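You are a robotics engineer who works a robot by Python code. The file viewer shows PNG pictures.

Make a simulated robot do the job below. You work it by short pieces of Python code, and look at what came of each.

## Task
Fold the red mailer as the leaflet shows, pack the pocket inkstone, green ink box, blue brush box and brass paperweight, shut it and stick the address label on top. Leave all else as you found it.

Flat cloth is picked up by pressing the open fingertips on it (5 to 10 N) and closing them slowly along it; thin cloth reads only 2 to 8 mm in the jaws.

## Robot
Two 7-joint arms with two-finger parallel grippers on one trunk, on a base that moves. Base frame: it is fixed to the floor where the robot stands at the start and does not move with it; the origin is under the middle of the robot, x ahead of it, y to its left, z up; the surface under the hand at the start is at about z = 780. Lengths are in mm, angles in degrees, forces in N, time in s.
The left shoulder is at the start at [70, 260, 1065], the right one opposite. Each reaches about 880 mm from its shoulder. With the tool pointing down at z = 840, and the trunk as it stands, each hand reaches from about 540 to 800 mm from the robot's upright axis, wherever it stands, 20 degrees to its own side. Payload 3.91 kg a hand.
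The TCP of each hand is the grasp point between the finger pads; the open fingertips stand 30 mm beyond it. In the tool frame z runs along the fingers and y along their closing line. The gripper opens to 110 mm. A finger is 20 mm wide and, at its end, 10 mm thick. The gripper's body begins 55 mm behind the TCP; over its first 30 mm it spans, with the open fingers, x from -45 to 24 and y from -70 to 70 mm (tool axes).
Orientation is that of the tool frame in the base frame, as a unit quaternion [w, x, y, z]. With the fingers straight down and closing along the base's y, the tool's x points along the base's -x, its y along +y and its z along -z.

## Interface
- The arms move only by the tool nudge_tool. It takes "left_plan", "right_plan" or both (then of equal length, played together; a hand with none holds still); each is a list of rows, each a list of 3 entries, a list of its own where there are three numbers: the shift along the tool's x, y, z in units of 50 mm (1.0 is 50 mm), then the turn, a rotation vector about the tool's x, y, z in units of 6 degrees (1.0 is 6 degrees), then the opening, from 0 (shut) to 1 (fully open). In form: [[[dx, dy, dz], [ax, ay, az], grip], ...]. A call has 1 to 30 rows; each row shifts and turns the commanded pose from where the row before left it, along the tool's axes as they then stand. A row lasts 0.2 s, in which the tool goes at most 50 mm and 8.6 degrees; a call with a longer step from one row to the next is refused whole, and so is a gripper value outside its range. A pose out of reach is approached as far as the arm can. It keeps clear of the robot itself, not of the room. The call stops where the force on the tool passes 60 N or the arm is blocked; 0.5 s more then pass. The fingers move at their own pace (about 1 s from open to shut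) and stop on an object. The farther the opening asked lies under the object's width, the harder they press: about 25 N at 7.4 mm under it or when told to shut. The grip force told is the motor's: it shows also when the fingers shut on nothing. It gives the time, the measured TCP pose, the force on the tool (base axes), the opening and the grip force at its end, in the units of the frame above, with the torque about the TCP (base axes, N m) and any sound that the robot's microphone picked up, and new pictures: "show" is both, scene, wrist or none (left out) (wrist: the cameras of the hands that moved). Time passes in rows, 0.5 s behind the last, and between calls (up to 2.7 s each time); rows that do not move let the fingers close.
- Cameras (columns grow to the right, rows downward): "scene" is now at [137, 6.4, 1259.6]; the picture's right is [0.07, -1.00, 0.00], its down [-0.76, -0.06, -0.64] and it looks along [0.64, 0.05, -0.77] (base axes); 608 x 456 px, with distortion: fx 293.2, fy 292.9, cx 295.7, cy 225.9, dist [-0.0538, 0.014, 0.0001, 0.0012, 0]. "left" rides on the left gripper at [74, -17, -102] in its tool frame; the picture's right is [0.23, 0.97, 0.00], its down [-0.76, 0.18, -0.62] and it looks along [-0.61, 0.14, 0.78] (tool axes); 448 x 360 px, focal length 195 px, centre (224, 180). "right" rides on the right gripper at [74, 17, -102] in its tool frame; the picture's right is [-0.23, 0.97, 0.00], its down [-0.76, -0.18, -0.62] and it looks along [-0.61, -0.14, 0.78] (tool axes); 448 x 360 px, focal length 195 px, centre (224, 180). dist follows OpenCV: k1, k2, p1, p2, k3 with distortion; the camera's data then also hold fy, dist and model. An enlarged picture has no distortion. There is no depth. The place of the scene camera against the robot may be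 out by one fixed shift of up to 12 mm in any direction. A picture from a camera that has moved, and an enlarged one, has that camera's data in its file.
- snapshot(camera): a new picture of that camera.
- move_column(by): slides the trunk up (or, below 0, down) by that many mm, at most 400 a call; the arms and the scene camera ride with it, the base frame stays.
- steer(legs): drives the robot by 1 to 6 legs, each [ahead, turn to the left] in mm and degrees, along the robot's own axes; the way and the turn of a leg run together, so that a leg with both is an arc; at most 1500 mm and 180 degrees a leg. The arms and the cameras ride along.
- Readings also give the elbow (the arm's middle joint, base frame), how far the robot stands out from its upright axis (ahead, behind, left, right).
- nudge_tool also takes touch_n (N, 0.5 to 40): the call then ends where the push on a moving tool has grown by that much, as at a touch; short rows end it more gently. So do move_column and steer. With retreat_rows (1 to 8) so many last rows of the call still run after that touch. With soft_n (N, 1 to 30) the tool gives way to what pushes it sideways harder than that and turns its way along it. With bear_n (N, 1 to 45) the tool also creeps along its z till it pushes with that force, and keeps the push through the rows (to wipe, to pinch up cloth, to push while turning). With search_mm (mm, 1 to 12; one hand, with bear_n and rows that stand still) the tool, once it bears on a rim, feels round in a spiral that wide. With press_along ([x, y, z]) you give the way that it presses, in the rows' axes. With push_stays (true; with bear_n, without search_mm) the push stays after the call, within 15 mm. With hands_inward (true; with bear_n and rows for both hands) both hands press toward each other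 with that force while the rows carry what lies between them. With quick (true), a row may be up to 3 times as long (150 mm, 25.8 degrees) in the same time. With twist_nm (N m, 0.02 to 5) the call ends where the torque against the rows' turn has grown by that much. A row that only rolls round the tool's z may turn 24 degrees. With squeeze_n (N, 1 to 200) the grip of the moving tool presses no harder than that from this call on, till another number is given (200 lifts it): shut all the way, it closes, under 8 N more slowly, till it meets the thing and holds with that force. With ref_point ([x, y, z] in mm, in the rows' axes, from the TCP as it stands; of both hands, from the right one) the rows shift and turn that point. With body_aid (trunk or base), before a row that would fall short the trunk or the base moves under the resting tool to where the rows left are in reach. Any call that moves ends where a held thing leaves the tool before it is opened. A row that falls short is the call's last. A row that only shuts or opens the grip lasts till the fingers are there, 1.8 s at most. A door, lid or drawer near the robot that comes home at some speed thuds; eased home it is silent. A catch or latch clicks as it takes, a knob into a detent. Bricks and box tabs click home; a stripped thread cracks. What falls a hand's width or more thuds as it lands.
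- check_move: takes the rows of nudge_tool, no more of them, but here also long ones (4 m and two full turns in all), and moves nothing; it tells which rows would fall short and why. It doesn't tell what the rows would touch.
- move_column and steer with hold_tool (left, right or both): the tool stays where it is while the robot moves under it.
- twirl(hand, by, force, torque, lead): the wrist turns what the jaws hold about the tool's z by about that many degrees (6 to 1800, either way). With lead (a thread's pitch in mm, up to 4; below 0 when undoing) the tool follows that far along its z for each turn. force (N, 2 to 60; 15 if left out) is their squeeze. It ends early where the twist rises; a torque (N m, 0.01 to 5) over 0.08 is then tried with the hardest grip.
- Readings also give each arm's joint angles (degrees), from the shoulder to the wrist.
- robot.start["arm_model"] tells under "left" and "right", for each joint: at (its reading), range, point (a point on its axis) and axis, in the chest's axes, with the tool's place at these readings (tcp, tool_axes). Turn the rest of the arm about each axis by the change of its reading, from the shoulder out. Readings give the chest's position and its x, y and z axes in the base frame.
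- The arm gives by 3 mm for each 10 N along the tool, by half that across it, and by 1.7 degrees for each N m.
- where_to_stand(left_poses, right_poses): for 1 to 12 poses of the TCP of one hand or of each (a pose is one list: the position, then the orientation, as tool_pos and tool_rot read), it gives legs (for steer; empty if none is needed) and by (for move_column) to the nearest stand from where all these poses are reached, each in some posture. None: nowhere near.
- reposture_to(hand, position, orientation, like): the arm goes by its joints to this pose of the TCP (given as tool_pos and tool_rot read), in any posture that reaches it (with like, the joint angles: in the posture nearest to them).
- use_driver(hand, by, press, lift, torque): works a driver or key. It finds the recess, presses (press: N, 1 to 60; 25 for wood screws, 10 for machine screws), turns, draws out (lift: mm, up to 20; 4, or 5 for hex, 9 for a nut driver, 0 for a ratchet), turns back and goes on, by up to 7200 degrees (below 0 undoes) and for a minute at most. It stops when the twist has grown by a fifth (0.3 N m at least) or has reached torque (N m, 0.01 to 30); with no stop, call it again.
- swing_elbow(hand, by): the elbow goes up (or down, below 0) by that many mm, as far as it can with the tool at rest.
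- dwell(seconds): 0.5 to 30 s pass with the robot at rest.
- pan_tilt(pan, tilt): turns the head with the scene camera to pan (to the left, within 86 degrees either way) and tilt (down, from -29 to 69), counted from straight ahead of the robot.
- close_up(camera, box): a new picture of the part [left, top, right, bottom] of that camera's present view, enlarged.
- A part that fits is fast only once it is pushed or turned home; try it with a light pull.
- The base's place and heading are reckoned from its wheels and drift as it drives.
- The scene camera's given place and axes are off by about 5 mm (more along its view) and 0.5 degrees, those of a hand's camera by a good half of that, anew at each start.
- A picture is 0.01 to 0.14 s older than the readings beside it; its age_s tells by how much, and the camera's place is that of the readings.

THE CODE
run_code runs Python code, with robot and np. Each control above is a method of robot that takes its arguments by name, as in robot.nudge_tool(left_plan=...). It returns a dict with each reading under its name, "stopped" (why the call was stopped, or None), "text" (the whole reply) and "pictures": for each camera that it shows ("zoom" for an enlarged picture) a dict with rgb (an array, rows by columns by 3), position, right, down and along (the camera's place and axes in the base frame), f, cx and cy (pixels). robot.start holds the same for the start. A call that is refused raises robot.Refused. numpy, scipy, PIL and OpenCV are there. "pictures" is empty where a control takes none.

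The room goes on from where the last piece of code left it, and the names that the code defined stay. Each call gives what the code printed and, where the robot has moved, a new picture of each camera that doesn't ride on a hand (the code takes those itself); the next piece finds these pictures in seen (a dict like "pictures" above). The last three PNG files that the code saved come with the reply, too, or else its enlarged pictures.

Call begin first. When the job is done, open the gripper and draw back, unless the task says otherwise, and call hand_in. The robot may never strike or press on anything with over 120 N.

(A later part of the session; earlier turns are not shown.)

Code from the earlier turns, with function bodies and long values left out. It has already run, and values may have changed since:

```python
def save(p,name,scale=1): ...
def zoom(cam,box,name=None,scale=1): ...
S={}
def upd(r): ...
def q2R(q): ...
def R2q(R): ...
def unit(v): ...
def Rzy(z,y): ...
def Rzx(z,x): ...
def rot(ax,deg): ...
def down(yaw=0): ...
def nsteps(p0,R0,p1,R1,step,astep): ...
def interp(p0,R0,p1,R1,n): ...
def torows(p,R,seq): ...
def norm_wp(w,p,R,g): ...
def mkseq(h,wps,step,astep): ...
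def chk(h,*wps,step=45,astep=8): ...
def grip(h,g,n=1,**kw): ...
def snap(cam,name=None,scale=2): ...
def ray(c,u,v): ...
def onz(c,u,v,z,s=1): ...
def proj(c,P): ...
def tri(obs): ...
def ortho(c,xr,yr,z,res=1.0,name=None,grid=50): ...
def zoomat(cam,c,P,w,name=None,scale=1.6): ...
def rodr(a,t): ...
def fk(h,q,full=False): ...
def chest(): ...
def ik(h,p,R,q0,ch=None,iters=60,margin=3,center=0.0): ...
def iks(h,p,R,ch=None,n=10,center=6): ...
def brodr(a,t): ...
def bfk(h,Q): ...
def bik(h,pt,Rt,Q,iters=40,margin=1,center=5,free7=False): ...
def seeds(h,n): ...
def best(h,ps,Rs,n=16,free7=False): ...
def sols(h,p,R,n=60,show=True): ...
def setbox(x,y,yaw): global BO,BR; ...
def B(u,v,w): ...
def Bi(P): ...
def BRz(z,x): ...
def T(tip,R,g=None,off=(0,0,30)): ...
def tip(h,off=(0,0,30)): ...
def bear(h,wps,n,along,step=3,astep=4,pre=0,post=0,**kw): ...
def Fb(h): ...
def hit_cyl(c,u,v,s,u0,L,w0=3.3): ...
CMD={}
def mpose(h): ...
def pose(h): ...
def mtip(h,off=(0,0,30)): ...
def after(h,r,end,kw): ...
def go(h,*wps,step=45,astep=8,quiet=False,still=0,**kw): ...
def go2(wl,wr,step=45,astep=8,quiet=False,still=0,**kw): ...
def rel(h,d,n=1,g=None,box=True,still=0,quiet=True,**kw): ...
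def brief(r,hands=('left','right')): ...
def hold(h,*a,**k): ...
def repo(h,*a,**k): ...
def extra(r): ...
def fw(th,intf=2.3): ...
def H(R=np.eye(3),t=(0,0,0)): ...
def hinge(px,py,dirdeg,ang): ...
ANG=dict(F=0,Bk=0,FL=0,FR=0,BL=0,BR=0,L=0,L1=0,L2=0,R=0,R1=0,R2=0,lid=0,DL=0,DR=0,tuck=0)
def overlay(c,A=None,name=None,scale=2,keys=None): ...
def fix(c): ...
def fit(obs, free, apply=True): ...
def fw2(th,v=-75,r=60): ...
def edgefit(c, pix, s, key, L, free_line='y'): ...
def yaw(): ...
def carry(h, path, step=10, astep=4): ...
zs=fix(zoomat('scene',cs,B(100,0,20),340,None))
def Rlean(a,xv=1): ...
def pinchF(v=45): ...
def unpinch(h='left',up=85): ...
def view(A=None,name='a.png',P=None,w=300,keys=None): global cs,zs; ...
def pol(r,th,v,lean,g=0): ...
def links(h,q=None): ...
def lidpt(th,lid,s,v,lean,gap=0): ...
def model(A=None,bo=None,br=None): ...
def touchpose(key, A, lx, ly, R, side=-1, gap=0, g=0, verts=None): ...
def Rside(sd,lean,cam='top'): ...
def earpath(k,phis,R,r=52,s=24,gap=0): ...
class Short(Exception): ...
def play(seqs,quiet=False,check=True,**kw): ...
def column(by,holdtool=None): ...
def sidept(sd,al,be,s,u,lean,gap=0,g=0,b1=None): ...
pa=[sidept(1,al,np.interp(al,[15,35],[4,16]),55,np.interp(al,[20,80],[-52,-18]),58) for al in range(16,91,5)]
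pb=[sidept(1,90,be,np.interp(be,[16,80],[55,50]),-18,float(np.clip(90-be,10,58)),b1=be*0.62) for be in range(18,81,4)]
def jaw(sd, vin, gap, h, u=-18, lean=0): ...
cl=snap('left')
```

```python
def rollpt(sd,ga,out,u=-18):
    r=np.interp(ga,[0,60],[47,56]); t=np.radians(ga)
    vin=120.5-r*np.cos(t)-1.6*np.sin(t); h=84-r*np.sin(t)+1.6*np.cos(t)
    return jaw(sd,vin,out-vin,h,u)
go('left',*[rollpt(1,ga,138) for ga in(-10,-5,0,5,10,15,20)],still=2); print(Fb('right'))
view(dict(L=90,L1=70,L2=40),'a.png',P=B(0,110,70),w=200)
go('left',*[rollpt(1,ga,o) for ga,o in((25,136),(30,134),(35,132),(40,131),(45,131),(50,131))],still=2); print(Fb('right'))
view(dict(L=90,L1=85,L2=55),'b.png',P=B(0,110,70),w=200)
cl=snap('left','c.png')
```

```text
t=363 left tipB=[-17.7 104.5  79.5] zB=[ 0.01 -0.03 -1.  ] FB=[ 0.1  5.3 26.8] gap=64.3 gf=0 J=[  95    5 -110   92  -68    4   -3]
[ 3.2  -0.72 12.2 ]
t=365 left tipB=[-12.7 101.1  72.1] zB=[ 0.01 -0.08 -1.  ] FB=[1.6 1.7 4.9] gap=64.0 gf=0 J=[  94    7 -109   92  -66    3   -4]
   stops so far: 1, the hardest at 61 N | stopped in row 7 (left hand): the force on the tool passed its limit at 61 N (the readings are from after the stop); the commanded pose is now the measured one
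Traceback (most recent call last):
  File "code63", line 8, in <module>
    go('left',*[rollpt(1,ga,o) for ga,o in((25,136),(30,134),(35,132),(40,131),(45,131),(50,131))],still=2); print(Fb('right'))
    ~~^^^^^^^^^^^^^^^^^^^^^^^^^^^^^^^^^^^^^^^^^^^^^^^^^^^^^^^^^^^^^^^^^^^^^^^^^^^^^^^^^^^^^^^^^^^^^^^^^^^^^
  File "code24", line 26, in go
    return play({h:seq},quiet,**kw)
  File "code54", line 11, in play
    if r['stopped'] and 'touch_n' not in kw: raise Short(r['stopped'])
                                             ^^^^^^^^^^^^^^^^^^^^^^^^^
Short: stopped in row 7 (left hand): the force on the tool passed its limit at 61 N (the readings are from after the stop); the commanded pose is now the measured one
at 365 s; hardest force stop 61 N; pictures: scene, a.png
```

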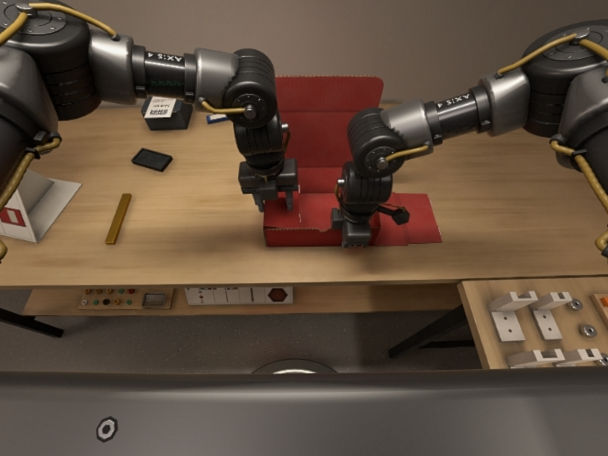

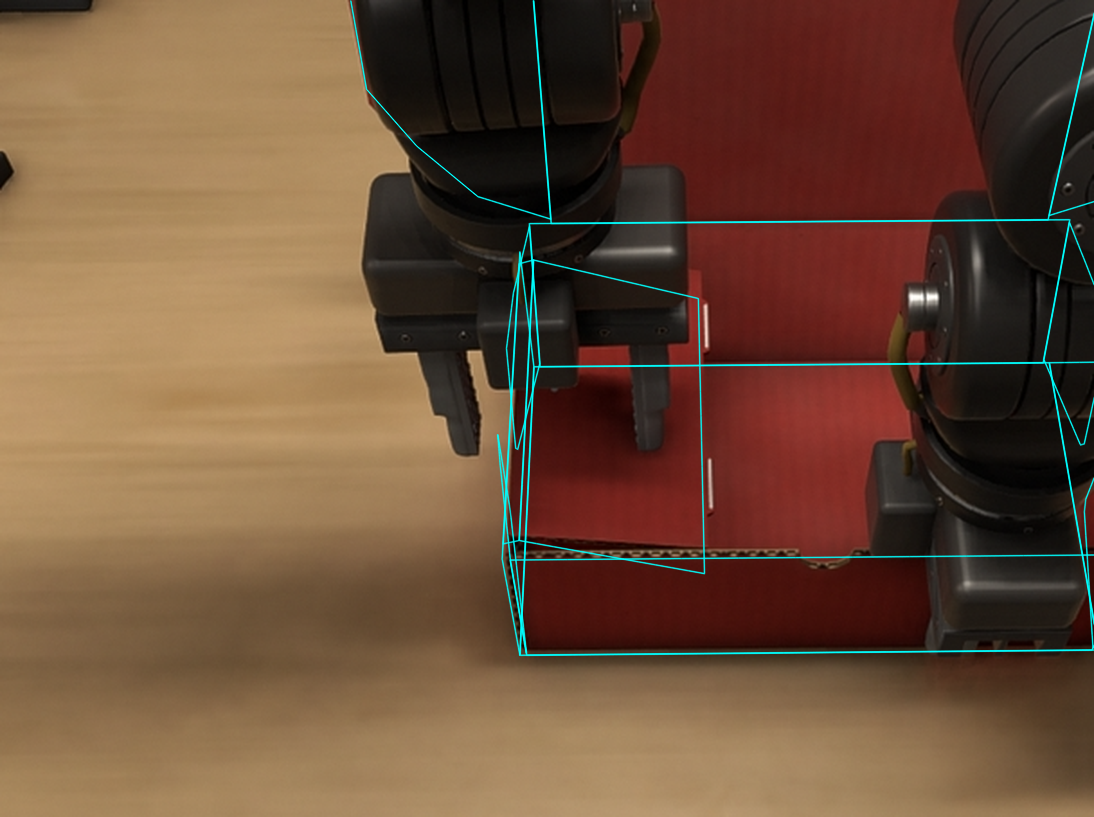

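```python
cr=snap('right','a.png'); 
cl=snap('left','b.png')
view(None,None,P=B(0,110,70),w=160); save(zs,'c.png',1.8)
print(proj(cr,B(0,120,60)))
```

```text
[[197.33 307.82]]
at 365 s; pictures: a.png, b.png, c.png
```

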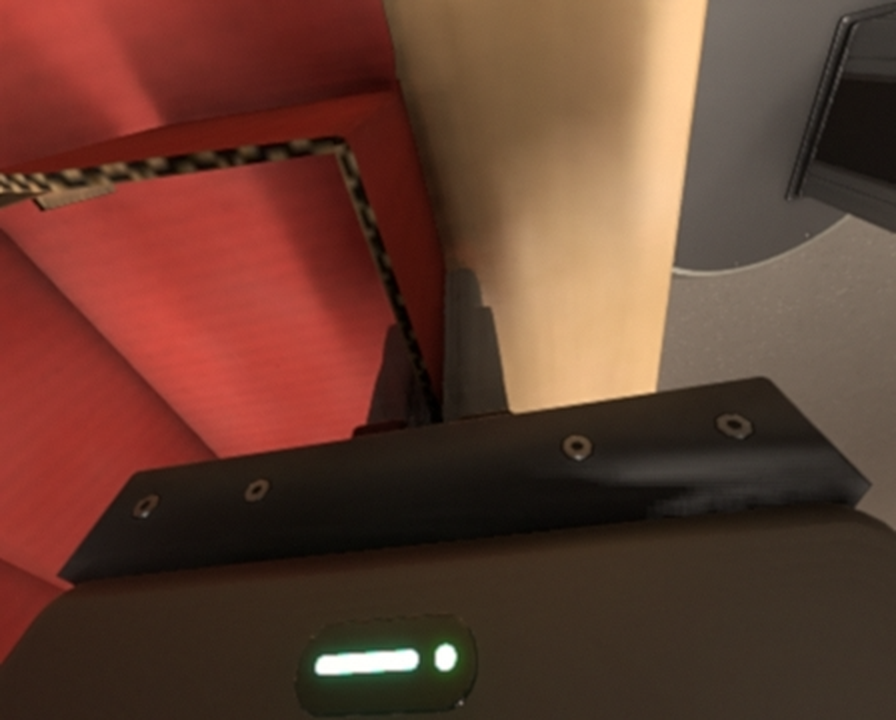

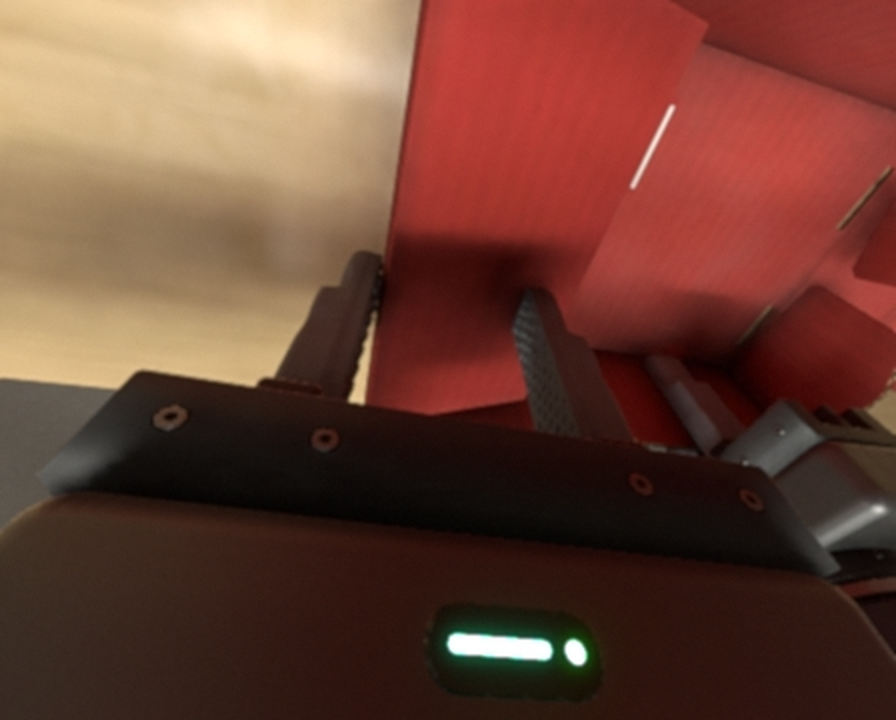

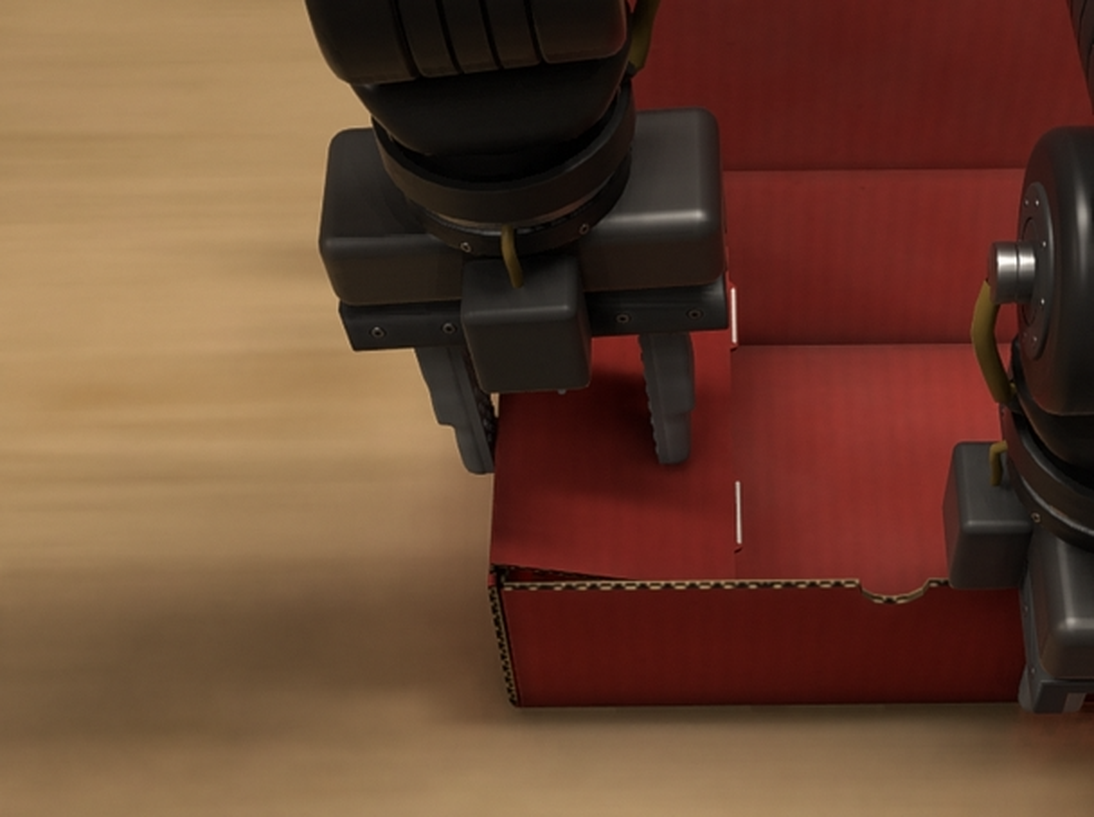

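```python
CMD.clear()
go('left',jaw(1,71,64,84),jaw(1,72,66,97),step=5,still=2)
grip('right',32/110); CMD.pop('right',None)
go('right',T(B(-80,-60,125),BRz([0,0,-1],[0,-1,0])),step=30,quiet=True)
go('right',T(B(-60,-150,140),BRz([0.1,0.1,-1],[1,0,0])),still=2)
view(dict(L=90,L1=52,L2=31),'a.png',P=B(20,0,70),w=260)
cr=snap('right'); overlay(cr,dict(L=90,L1=52,L2=31),'b.png');
```

```text
t=367 left tipB=[-20.2 103.   95.6] zB=[ 0.01  0.02 -1.  ] FB=[0.2 0.2 0.7] gap=65.9 gf=0 J=[  98    3 -111   93  -70    7    0]
   stops so far: 1, the hardest at 61 N
t=368 right tipB=[-74.7 -60.6  14.1] zB=[ 0.01  0.   -1.  ] FB=[-0.1 -0.3 -0.1] gap=31.9 gf=0 J=[  91   15 -118  108  -63   -8   91]
   stops so far: 1, the hardest at 61 N
t=373 right tipB=[ -58.8 -149.4  138.7] zB=[ 0.1   0.1  -0.99] FB=[-0.4  0.2 -0.3] gap=31.9 gf=0 J=[ 108   35 -116  124  -63   -2   -5]
   stops so far: 1, the hardest at 61 N
at 373 s; pictures: scene, a.png, b.png
```

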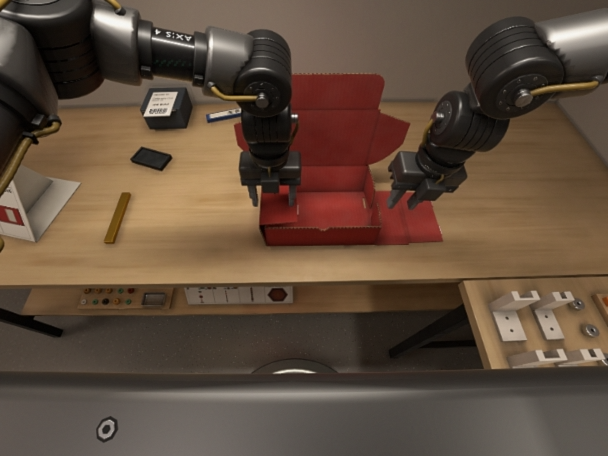

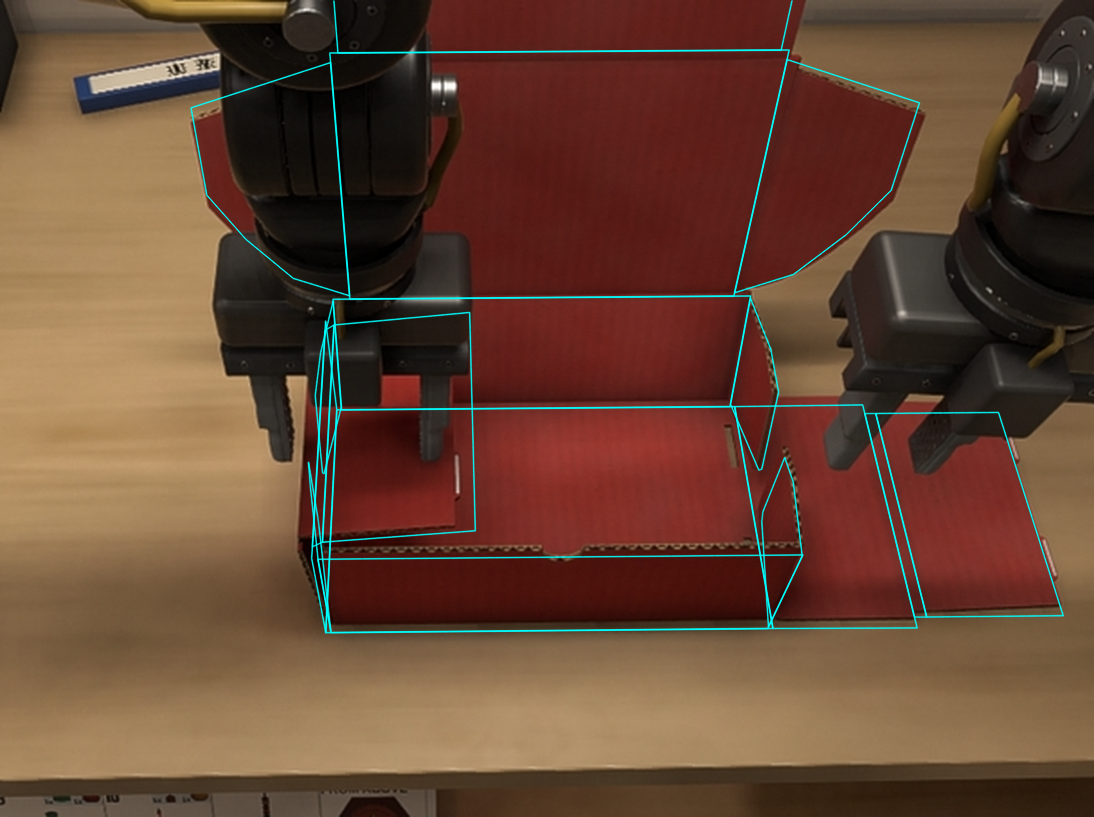

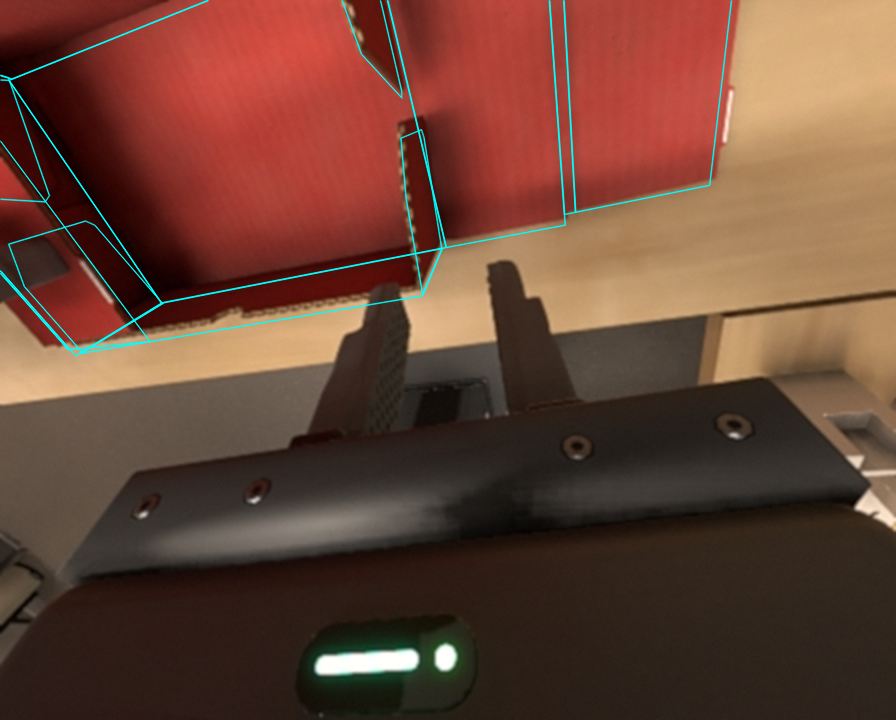

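```python
fit([(zs,1058,606,1.8,'R2',1),(zs,913,619,1.8,'R',1),(zs,799,544,1.8,'F',2),(zs,318,550,1.8,'F',1),(zs,924,112,1.8,'DR',4),(zs,192,117,1.8,'DL',4),(zs,750,293,1.8,'Bk',1),(zs,731,401,1.8,'base',1)],['x','y','yaw','F','Bk','lid'])
Rlook=Rside(-1,80,'far')
go('right',T(B(-20,-190,170),Rside(-1,50,'far')),T(B(-30,-170,150),Rside(-1,60,'far')),still=2)
cr=snap('right'); ANG.update(L=84,L1=55,L2=35); overlay(cr,None,'b.png'); print(proj(cr,B(0,120,60)))
z=zoomat('right',cr,B(0,120,50),150,'a.png',1.8); overlay(z,None,'c.png',1.8);
```

```text
{'x': 528.0, 'y': -300.7, 'yaw': 0.2, 'F': 90.2, 'Bk': 77.1, 'lid': 10.1} res [1.  0.5 0.6 0.7 0.2 2.3 0.2 1.5]
t=375 right tipB=[ -30.9 -170.9  148. ] zB=[ 0.01  0.87 -0.5 ] FB=[-0.2 -0.3  0. ] gap=31.9 gf=0 J=[  85   61 -107  100  -26   39  -38]
   stops so far: 1, the hardest at 61 N
[[184.8   66.55]]
at 375 s; pictures: scene, b.png, a.png, c.png
```

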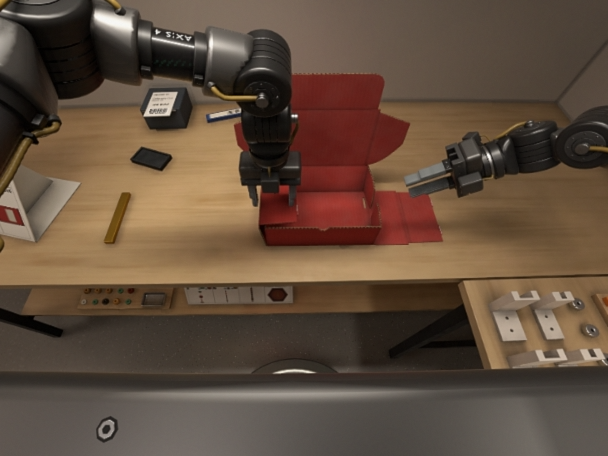

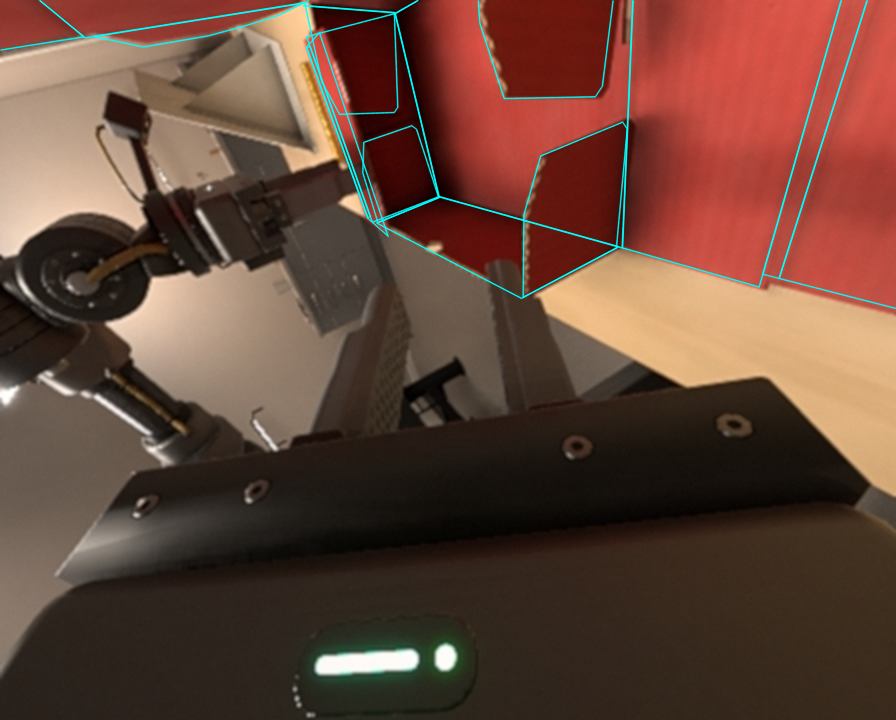

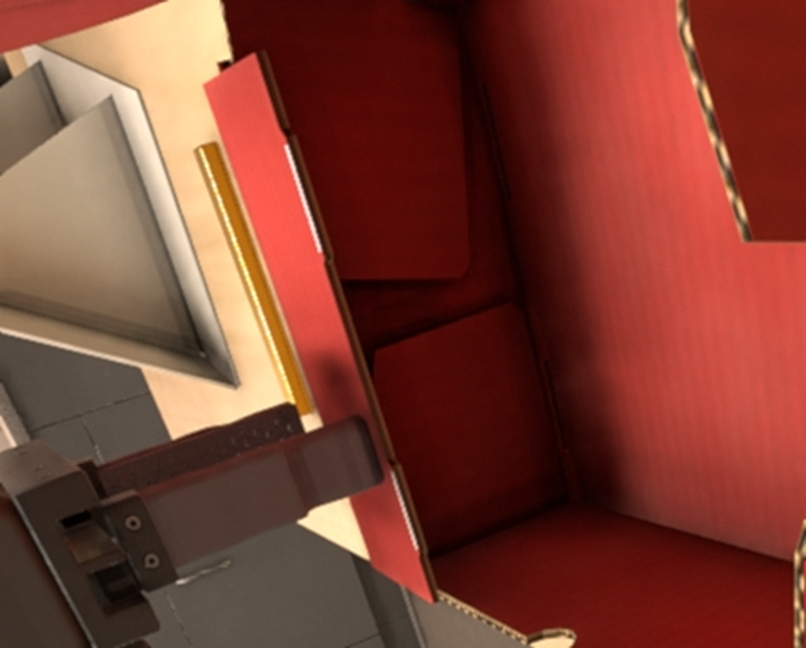

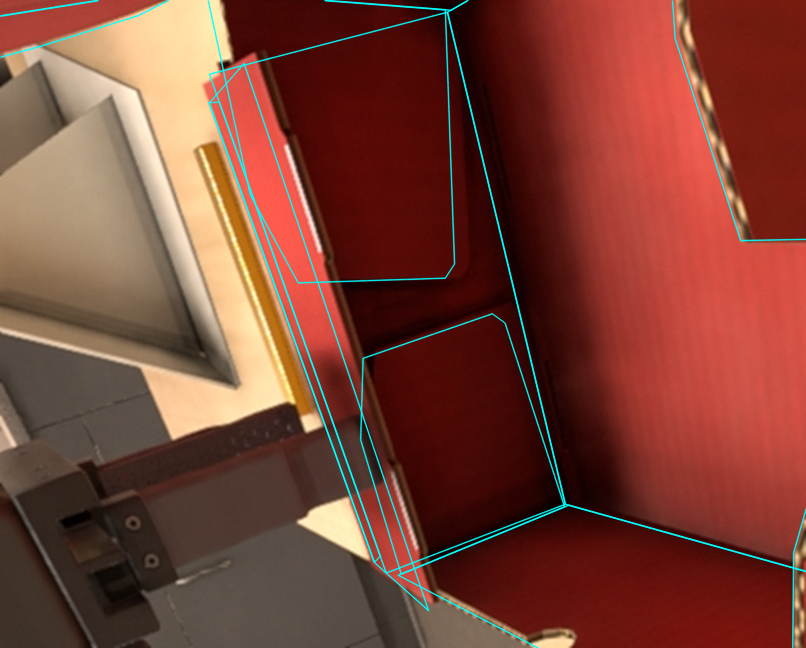

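```python
ANG.update(BR=88)
_,M=model(); m=M['BR']
tp=(m@[60,38,0,1])[:3]; print(Bi(tp))
pch=np.radians(10); RE2=BRz([np.sin(pch),0,-np.cos(pch)],[1,0,0])
up=-RE2[:,2]
go('right',T(B(-20,-150,150),BRz([0.1,0.3,-1],[1,0,0])),T(tp+up*70,RE2,30/110),still=2,quiet=True)
cr=snap('right'); overlay(cr,None,'b.png')
view(None,'a.png',P=B(20,-90,90),w=220);
```

```text
[  30.02 -126.09   52.22]
at 377 s; pictures: scene, b.png, a.png
```

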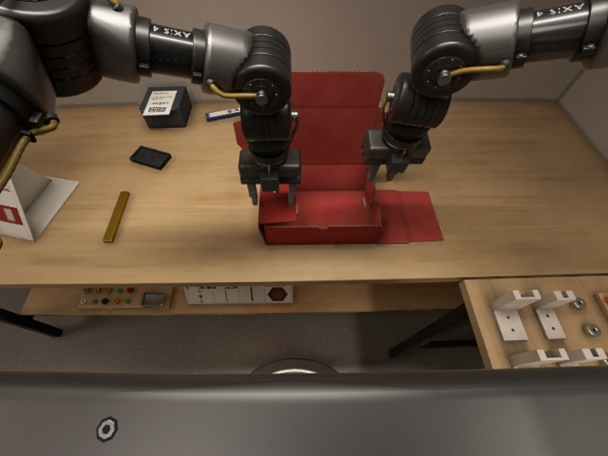

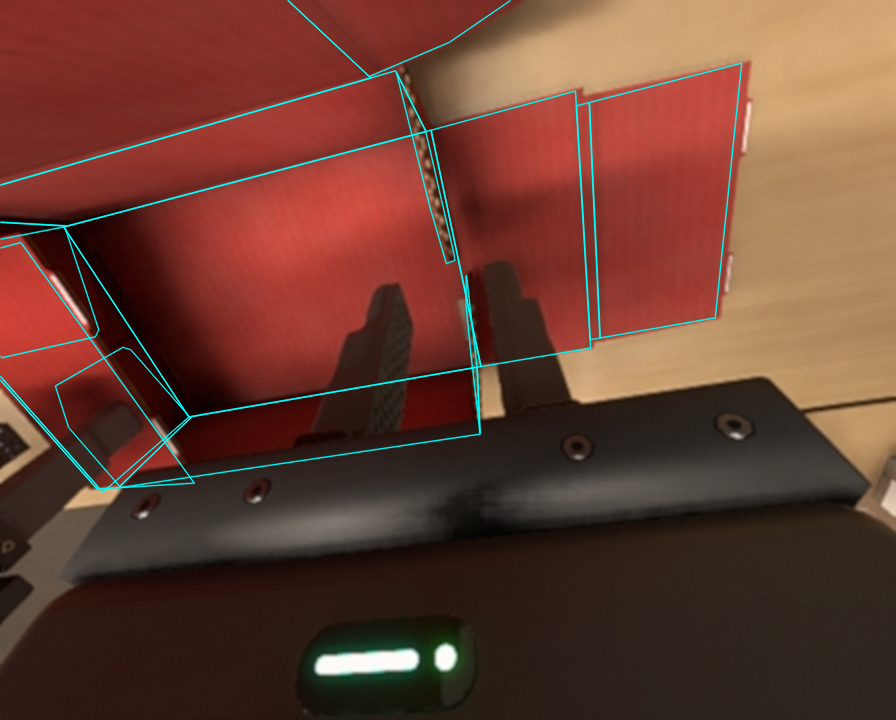

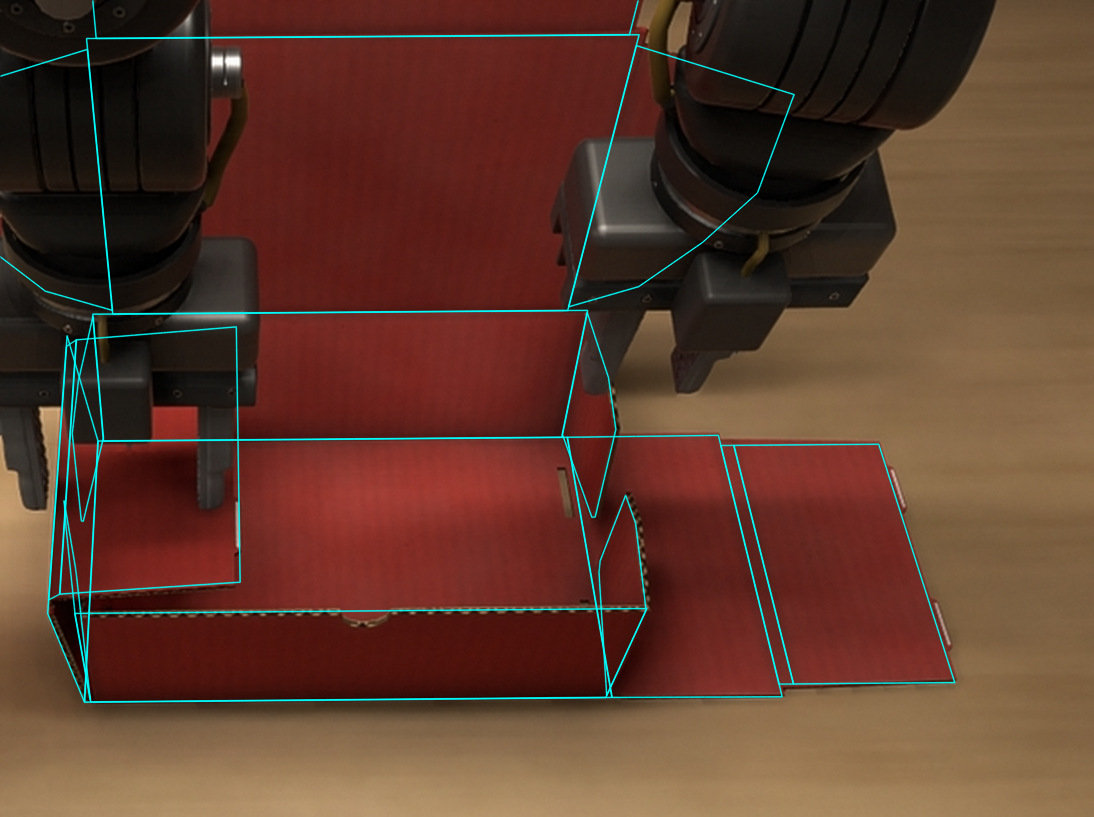

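```python
_brief=brief
def brief(r,hands=('left','right')):
    r=dict(r); r['text']='\n'.join(l for l in r['text'].split('\n') if not l.startswith('stops so far')); _brief(r,hands)
go('right',T(tp,RE2),step=15,still=1,quiet=True)
grip('right',0)
def jaw(sd,vin,gap,h,u=-32,lean=0,pitch=8):
    R=rot(BR@[0,1,0],-pitch)@Rside(sd,lean,'far'); s=-np.sign((BR.T@R)[1,1])*sd
    return T(B(u,sd*vin,h),R,gap/110,(0,s*gap/2,30))
print(BR.T@jaw(1,72,66,97)[1][:,2])
go('left',jaw(1,72,70,99),step=6,still=1)
def about(h,P,axis,deg,n):
    p,R=pose(h); return [(P+rot(axis,deg*i/n)@(p-P),rot(axis,deg*i/n)@R) for i in range(1,n+1)]
go('right',*about('right',B(80,0,1.7),BR@[0,1,0],-12,6),still=2); print(Fb('left'))
ANG['Bk']=89
view(None,'a.png',P=B(20,0,90),w=280);
```

```text
t=380 right tipB=[  29.9 -127.1   51.4] zB=[ 0.17 -0.   -0.98] FB=[-0.2 -0.4  0.7] gap=2.2 gf=24 J=[  96   23 -118   99  -61   -8  -16]
[ 0.14  0.   -0.99]
t=381 left tipB=[-32.8 106.   98.8] zB=[ 0.14  0.01 -0.99] FB=[0.5 0.4 0.4] gap=69.8 gf=0 J=[ 100    5 -110  102  -70   -3    8]
t=383 right tipB=[  18.6 -125.4   39.8] zB=[ 0.37 -0.   -0.93] FB=[ 0.1 -0.8  0.8] gap=2.2 gf=25 J=[  94   24 -121  109  -58  -27   -9]
[0.6 0.4 0.4]
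at 383 s; pictures: scene, a.png
```

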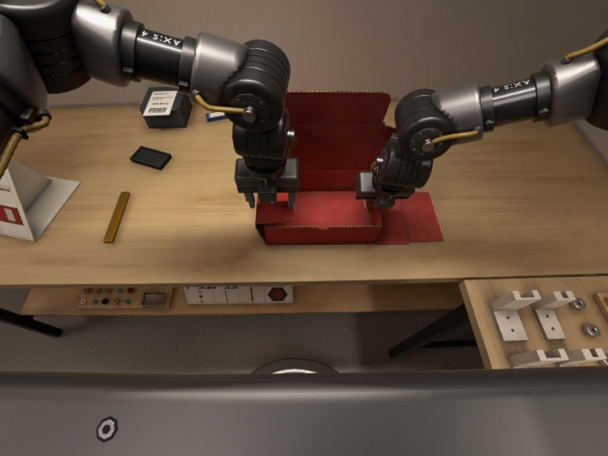

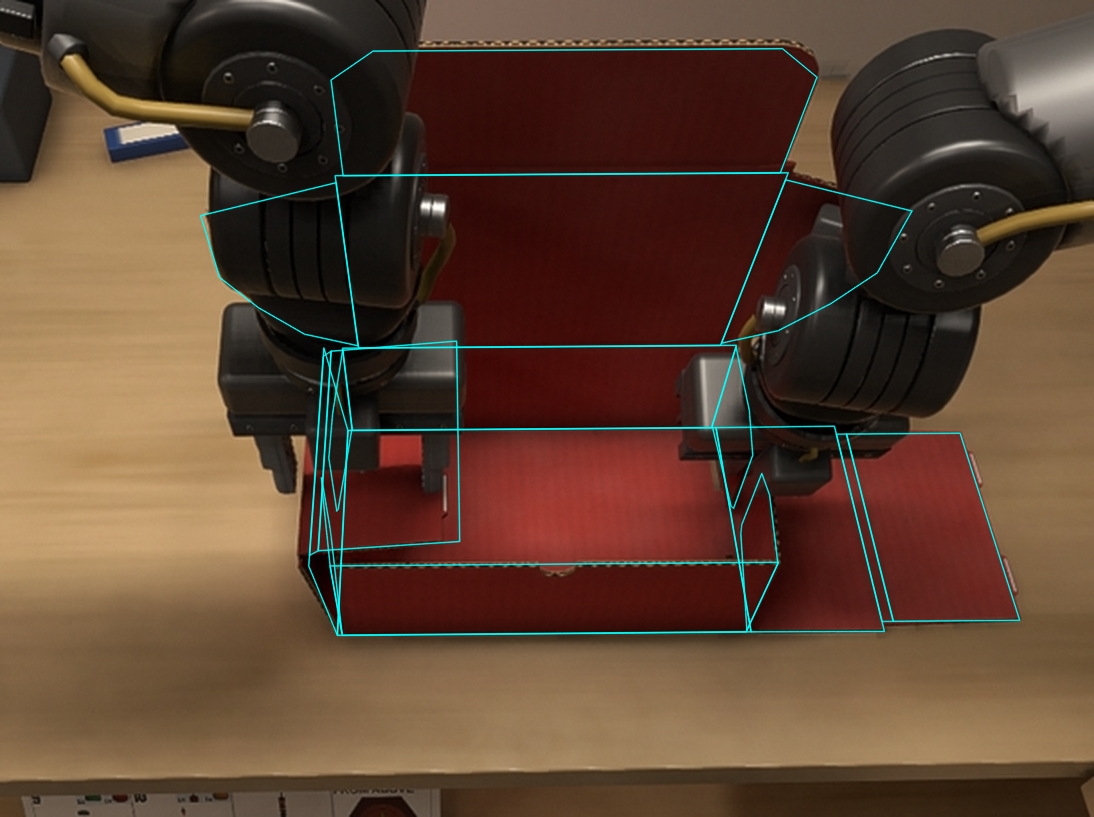

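```python
view(None,None,P=B(-30,110,70),w=130); overlay(zs,None,'a.png',1.8,keys=['F','base'])
cl=snap('left'); overlay(cl,dict(L=79,L1=60,L2=35),'b.png');
```

```text
at 383 s; pictures: a.png, b.png
```

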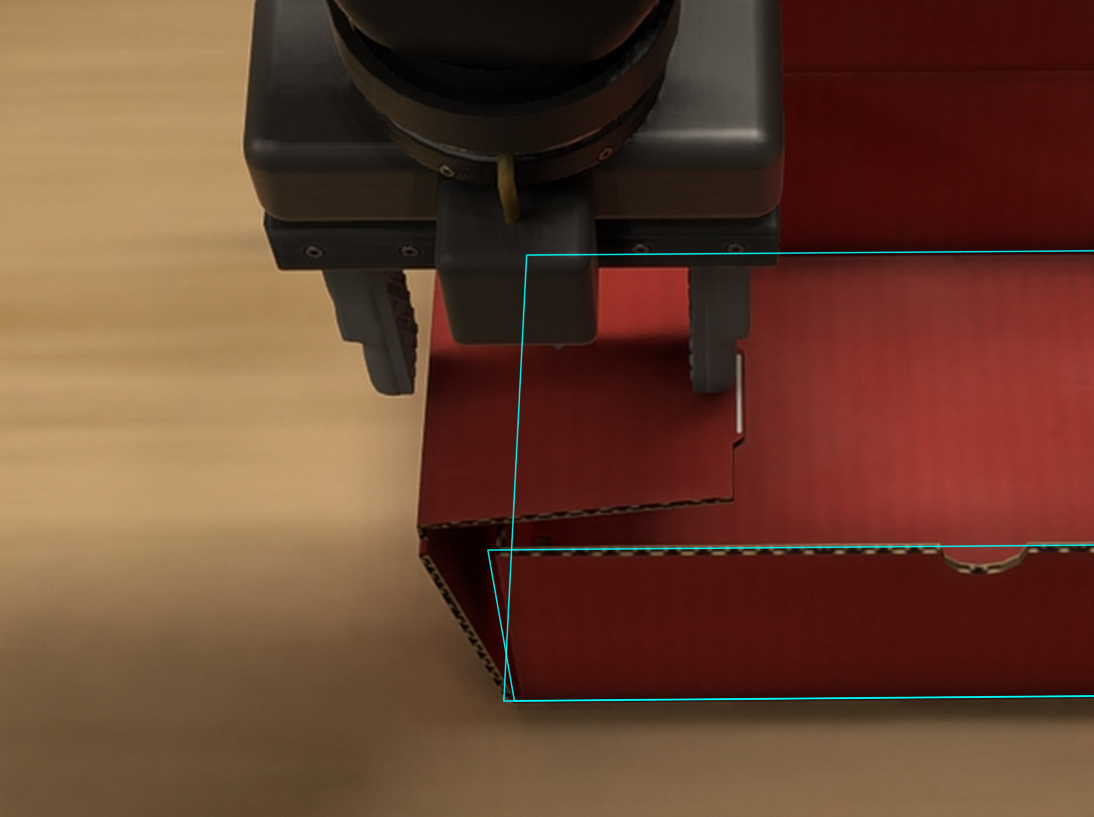

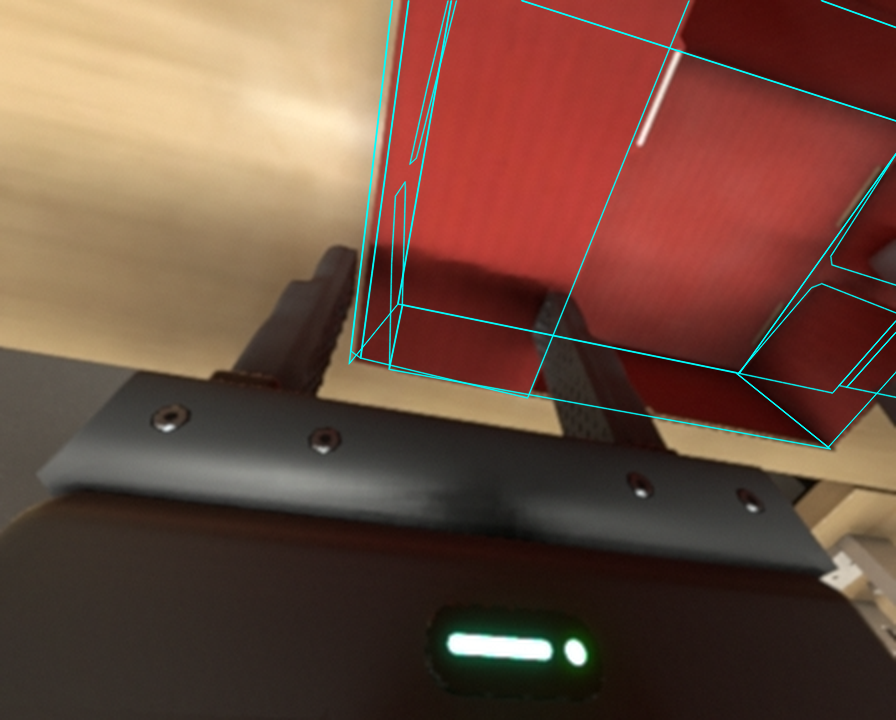

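```python
ANG.update(L=80,L1=15,L2=85)
fit([(zs,422,556,1.8,'L',2),(zs,420,528,1.8,'L2',3),(zs,733,498,1.8,'L2',2)],['L','L1','L2'])
W,_=model(); print([Bi(p) for p in (W['L'][2],W['L2'][3],W['L2'][2])])
go('left',jaw(1,72,80,99),still=2,quiet=True)
go('left',jaw(1,72,80,98,lean=8),jaw(1,72,80,97,lean=18),step=6,astep=4,still=2)
def pads(h):
    gp=S[h+'_finger_gap']; return Bi(mtip(h,(0,gp/2,30))),Bi(mtip(h,(0,-gp/2,30)))
print(pads('left'))
go('left',*[jaw(1,72,gp,97,lean=18) for gp in(76,72,68,64,60,57)],still=3); print(pads('left'),Fb('right'))
view(None,None,P=B(-30,110,70),w=130); overlay(zs,None,'a.png',1.8,keys=['F','base']);
```

```text
{'L': 80.0, 'L1': 21.2, 'L2': 74.4} res [1.4 3.7 0.3]
[array([-80.5 , 141.29,  82.54]), array([-73.5 , 139.94,  89.41]), array([-73.5 ,  61.87,  95.45])]
t=385 left tipB=[-29.8 110.1  85.4] zB=[ 0.13 -0.31 -0.94] FB=[0.7 0.8 0.4] gap=79.9 gf=0 J=[  93   20 -107  109  -56  -10   -5]
(array([-31.63,  72.06,  97.57]), array([-27.89, 148.08,  73.27]))
t=387 left tipB=[-30.3  99.5  86.6] zB=[ 0.13 -0.31 -0.94] FB=[-0.3  0.1  0.4] gap=57.0 gf=0 J=[  93   19 -106  108  -56  -10   -4]
(array([-31.56,  72.42,  95.38]), array([-29.09, 126.63,  77.92])) [-1.1 -0.7  0.9]
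at 387 s; pictures: scene, a.png
```

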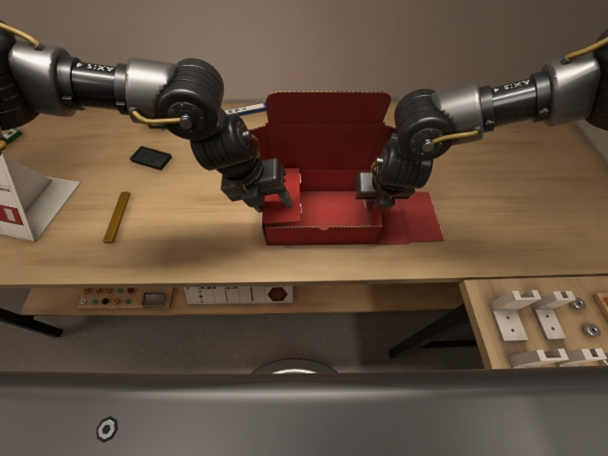

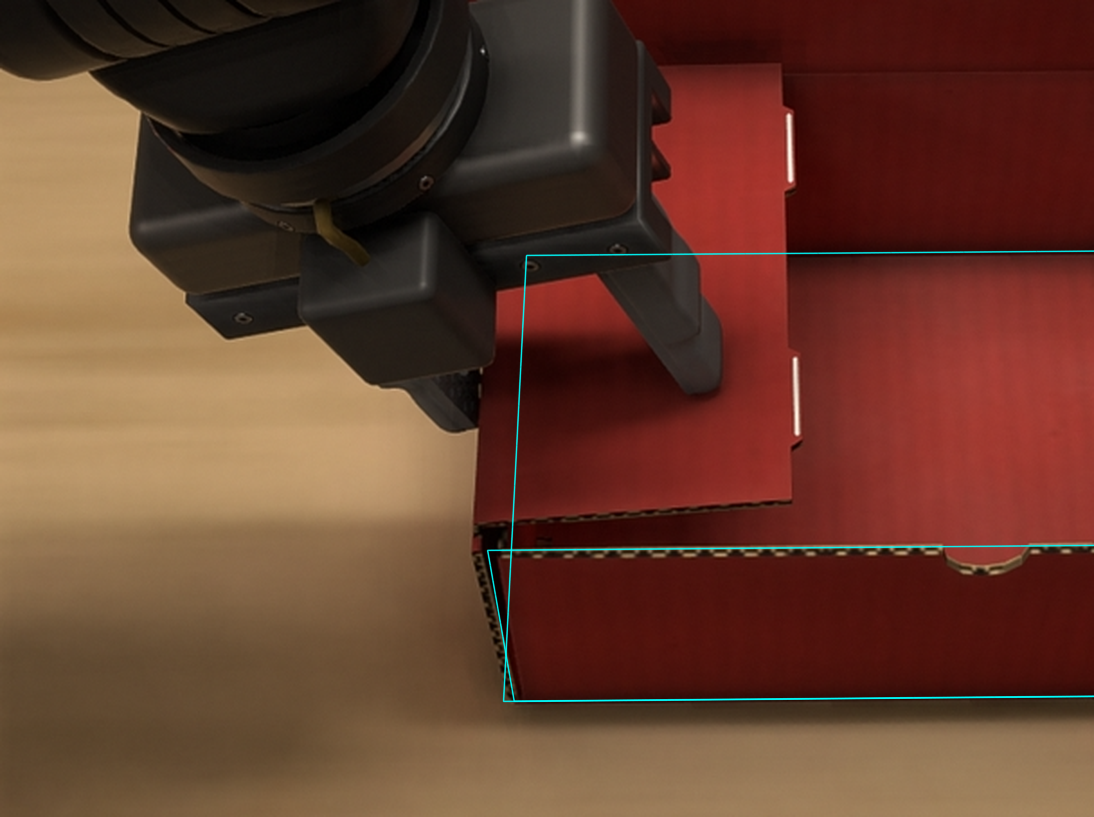

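```python
def rollstep(h,sd,vin,hh,out,lean,lim=12,**kw):
    gp=(out-vin)/np.cos(np.radians(lean))
    r=go(h,jaw(sd,vin,gp,hh,lean=lean,**kw),step=4,astep=2,still=2,quiet=True)
    a,b=pads(h); F=Fb(h); print(a,b,'F',F,'gf',S[h+'_gripper_force'],extra(r).replace('stops so far: 1, the hardest at 61 N',''))
    return np.linalg.norm(F)<lim
for vin,hh,out,lean in[(72,91,128,15),(72,85,128,12),(72.5,79,128,9),(73.5,73,128,6),(75,67,128.5,3),(77,61,128.5,0)]:
    if not rollstep('left',1,vin,hh,out,lean): break
view(None,None,P=B(-30,110,70),w=130); overlay(zs,None,'a.png',1.8,keys=['F','base']);
```

```text
[-31.45  72.13  89.78] [-29.49 128.28  74.99] F [-0.7  0.3  0.3] gf 0.3 
[-32.01  69.8   85.15] [-30.37 126.39  73.49] F [0.1 0.7 1. ] gf 0.1 
[-32.54  72.52  79.55] [-31.48 127.82  70.77] F [-0.7  0.3  1.7] gf 0.2 
[-29.74  73.71  72.79] [-28.78 128.61  67.09] F [-0.6  0.3  1.5] gf 0.5 
[-33.58  75.33  67.03] [-33.15 128.76  64.26] F [0.  0.4 0.7] gf 0.4 
[-32.67  76.72  59.25] [-32.77 128.42  59.33] F [-0.7 -0.6  1.2] gf 0.2
at 393 s; pictures: scene, a.png
```

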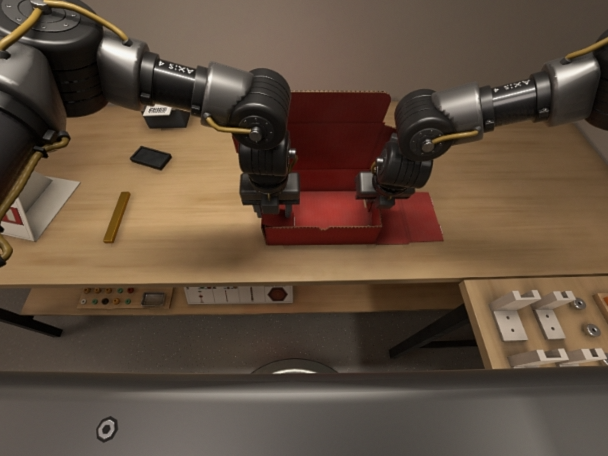

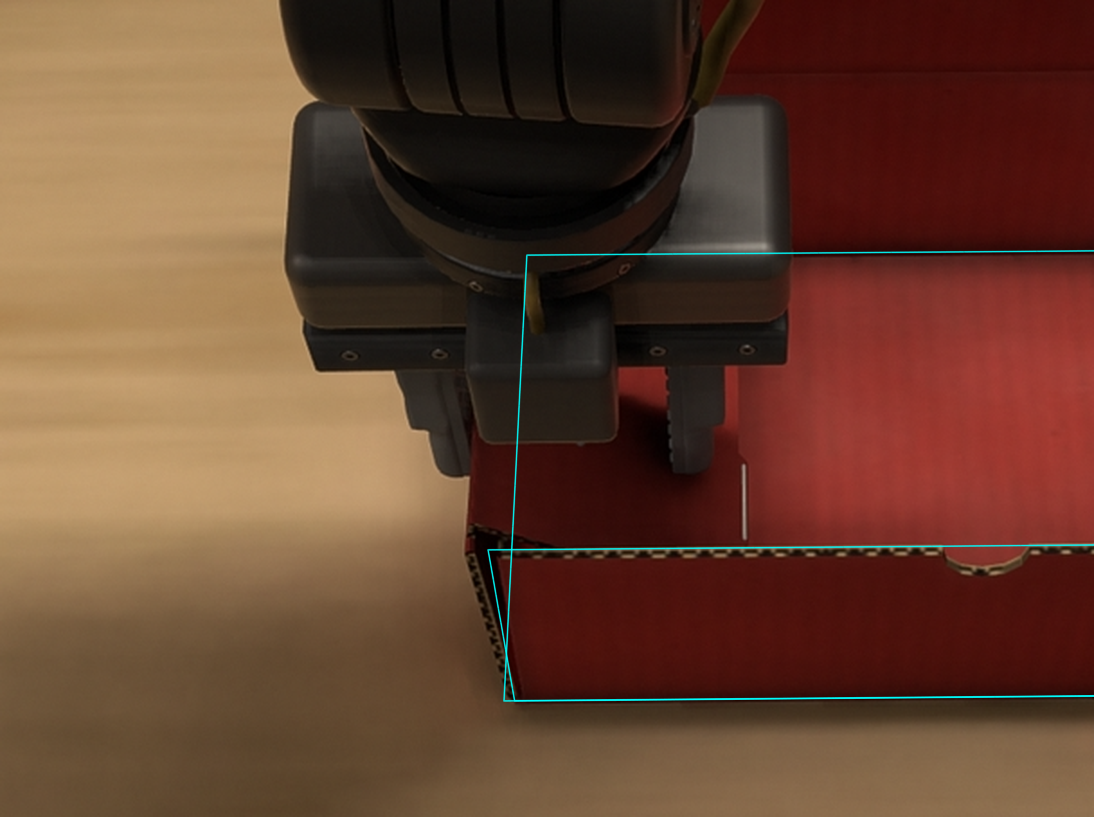

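```python
for vin,hh,out,lean in[(80,55,127.5,0),(85,48,127,0),(91,42,127,0),(97,37,127,0),(103,34,127,0),(108,32,127,0)]:
    if not rollstep('left',1,vin,hh,out,lean) or S['left_gripper_force']>12: break
view(None,None,P=B(-30,110,70),w=130); overlay(zs,None,'a.png',1.8,keys=['F','base']);
cl=snap('left','b.png')
```

```text
[-31.97  80.56  54.1 ] [-32.06 128.46  54.08] F [-0.7 -0.1  1.5] gf 0.1 
[-31.53  85.3   47.15] [-31.68 127.2   47.04] F [-0.41 -1.3   1.1 ] gf 1.1 
[-32.67  91.4   43.99] [-32.52 127.4   43.99] F [-0.11 -1.3   1.6 ] gf 0.9 
[-31.91  95.89  36.82] [-31.78 126.19  36.76] F [-0.41 -1.7   1.5 ] gf 0.9 
[-31.66 102.17  34.84] [-31.61 127.27  34.93] F [-0.01 -2.4   3.9 ] gf 2.5 
[-31.52 107.64  34.72] [-31.47 128.04  34.68] F [ 1.19 -2.51  2.7 ] gf 3.6
at 400 s; pictures: scene, a.png, b.png
```

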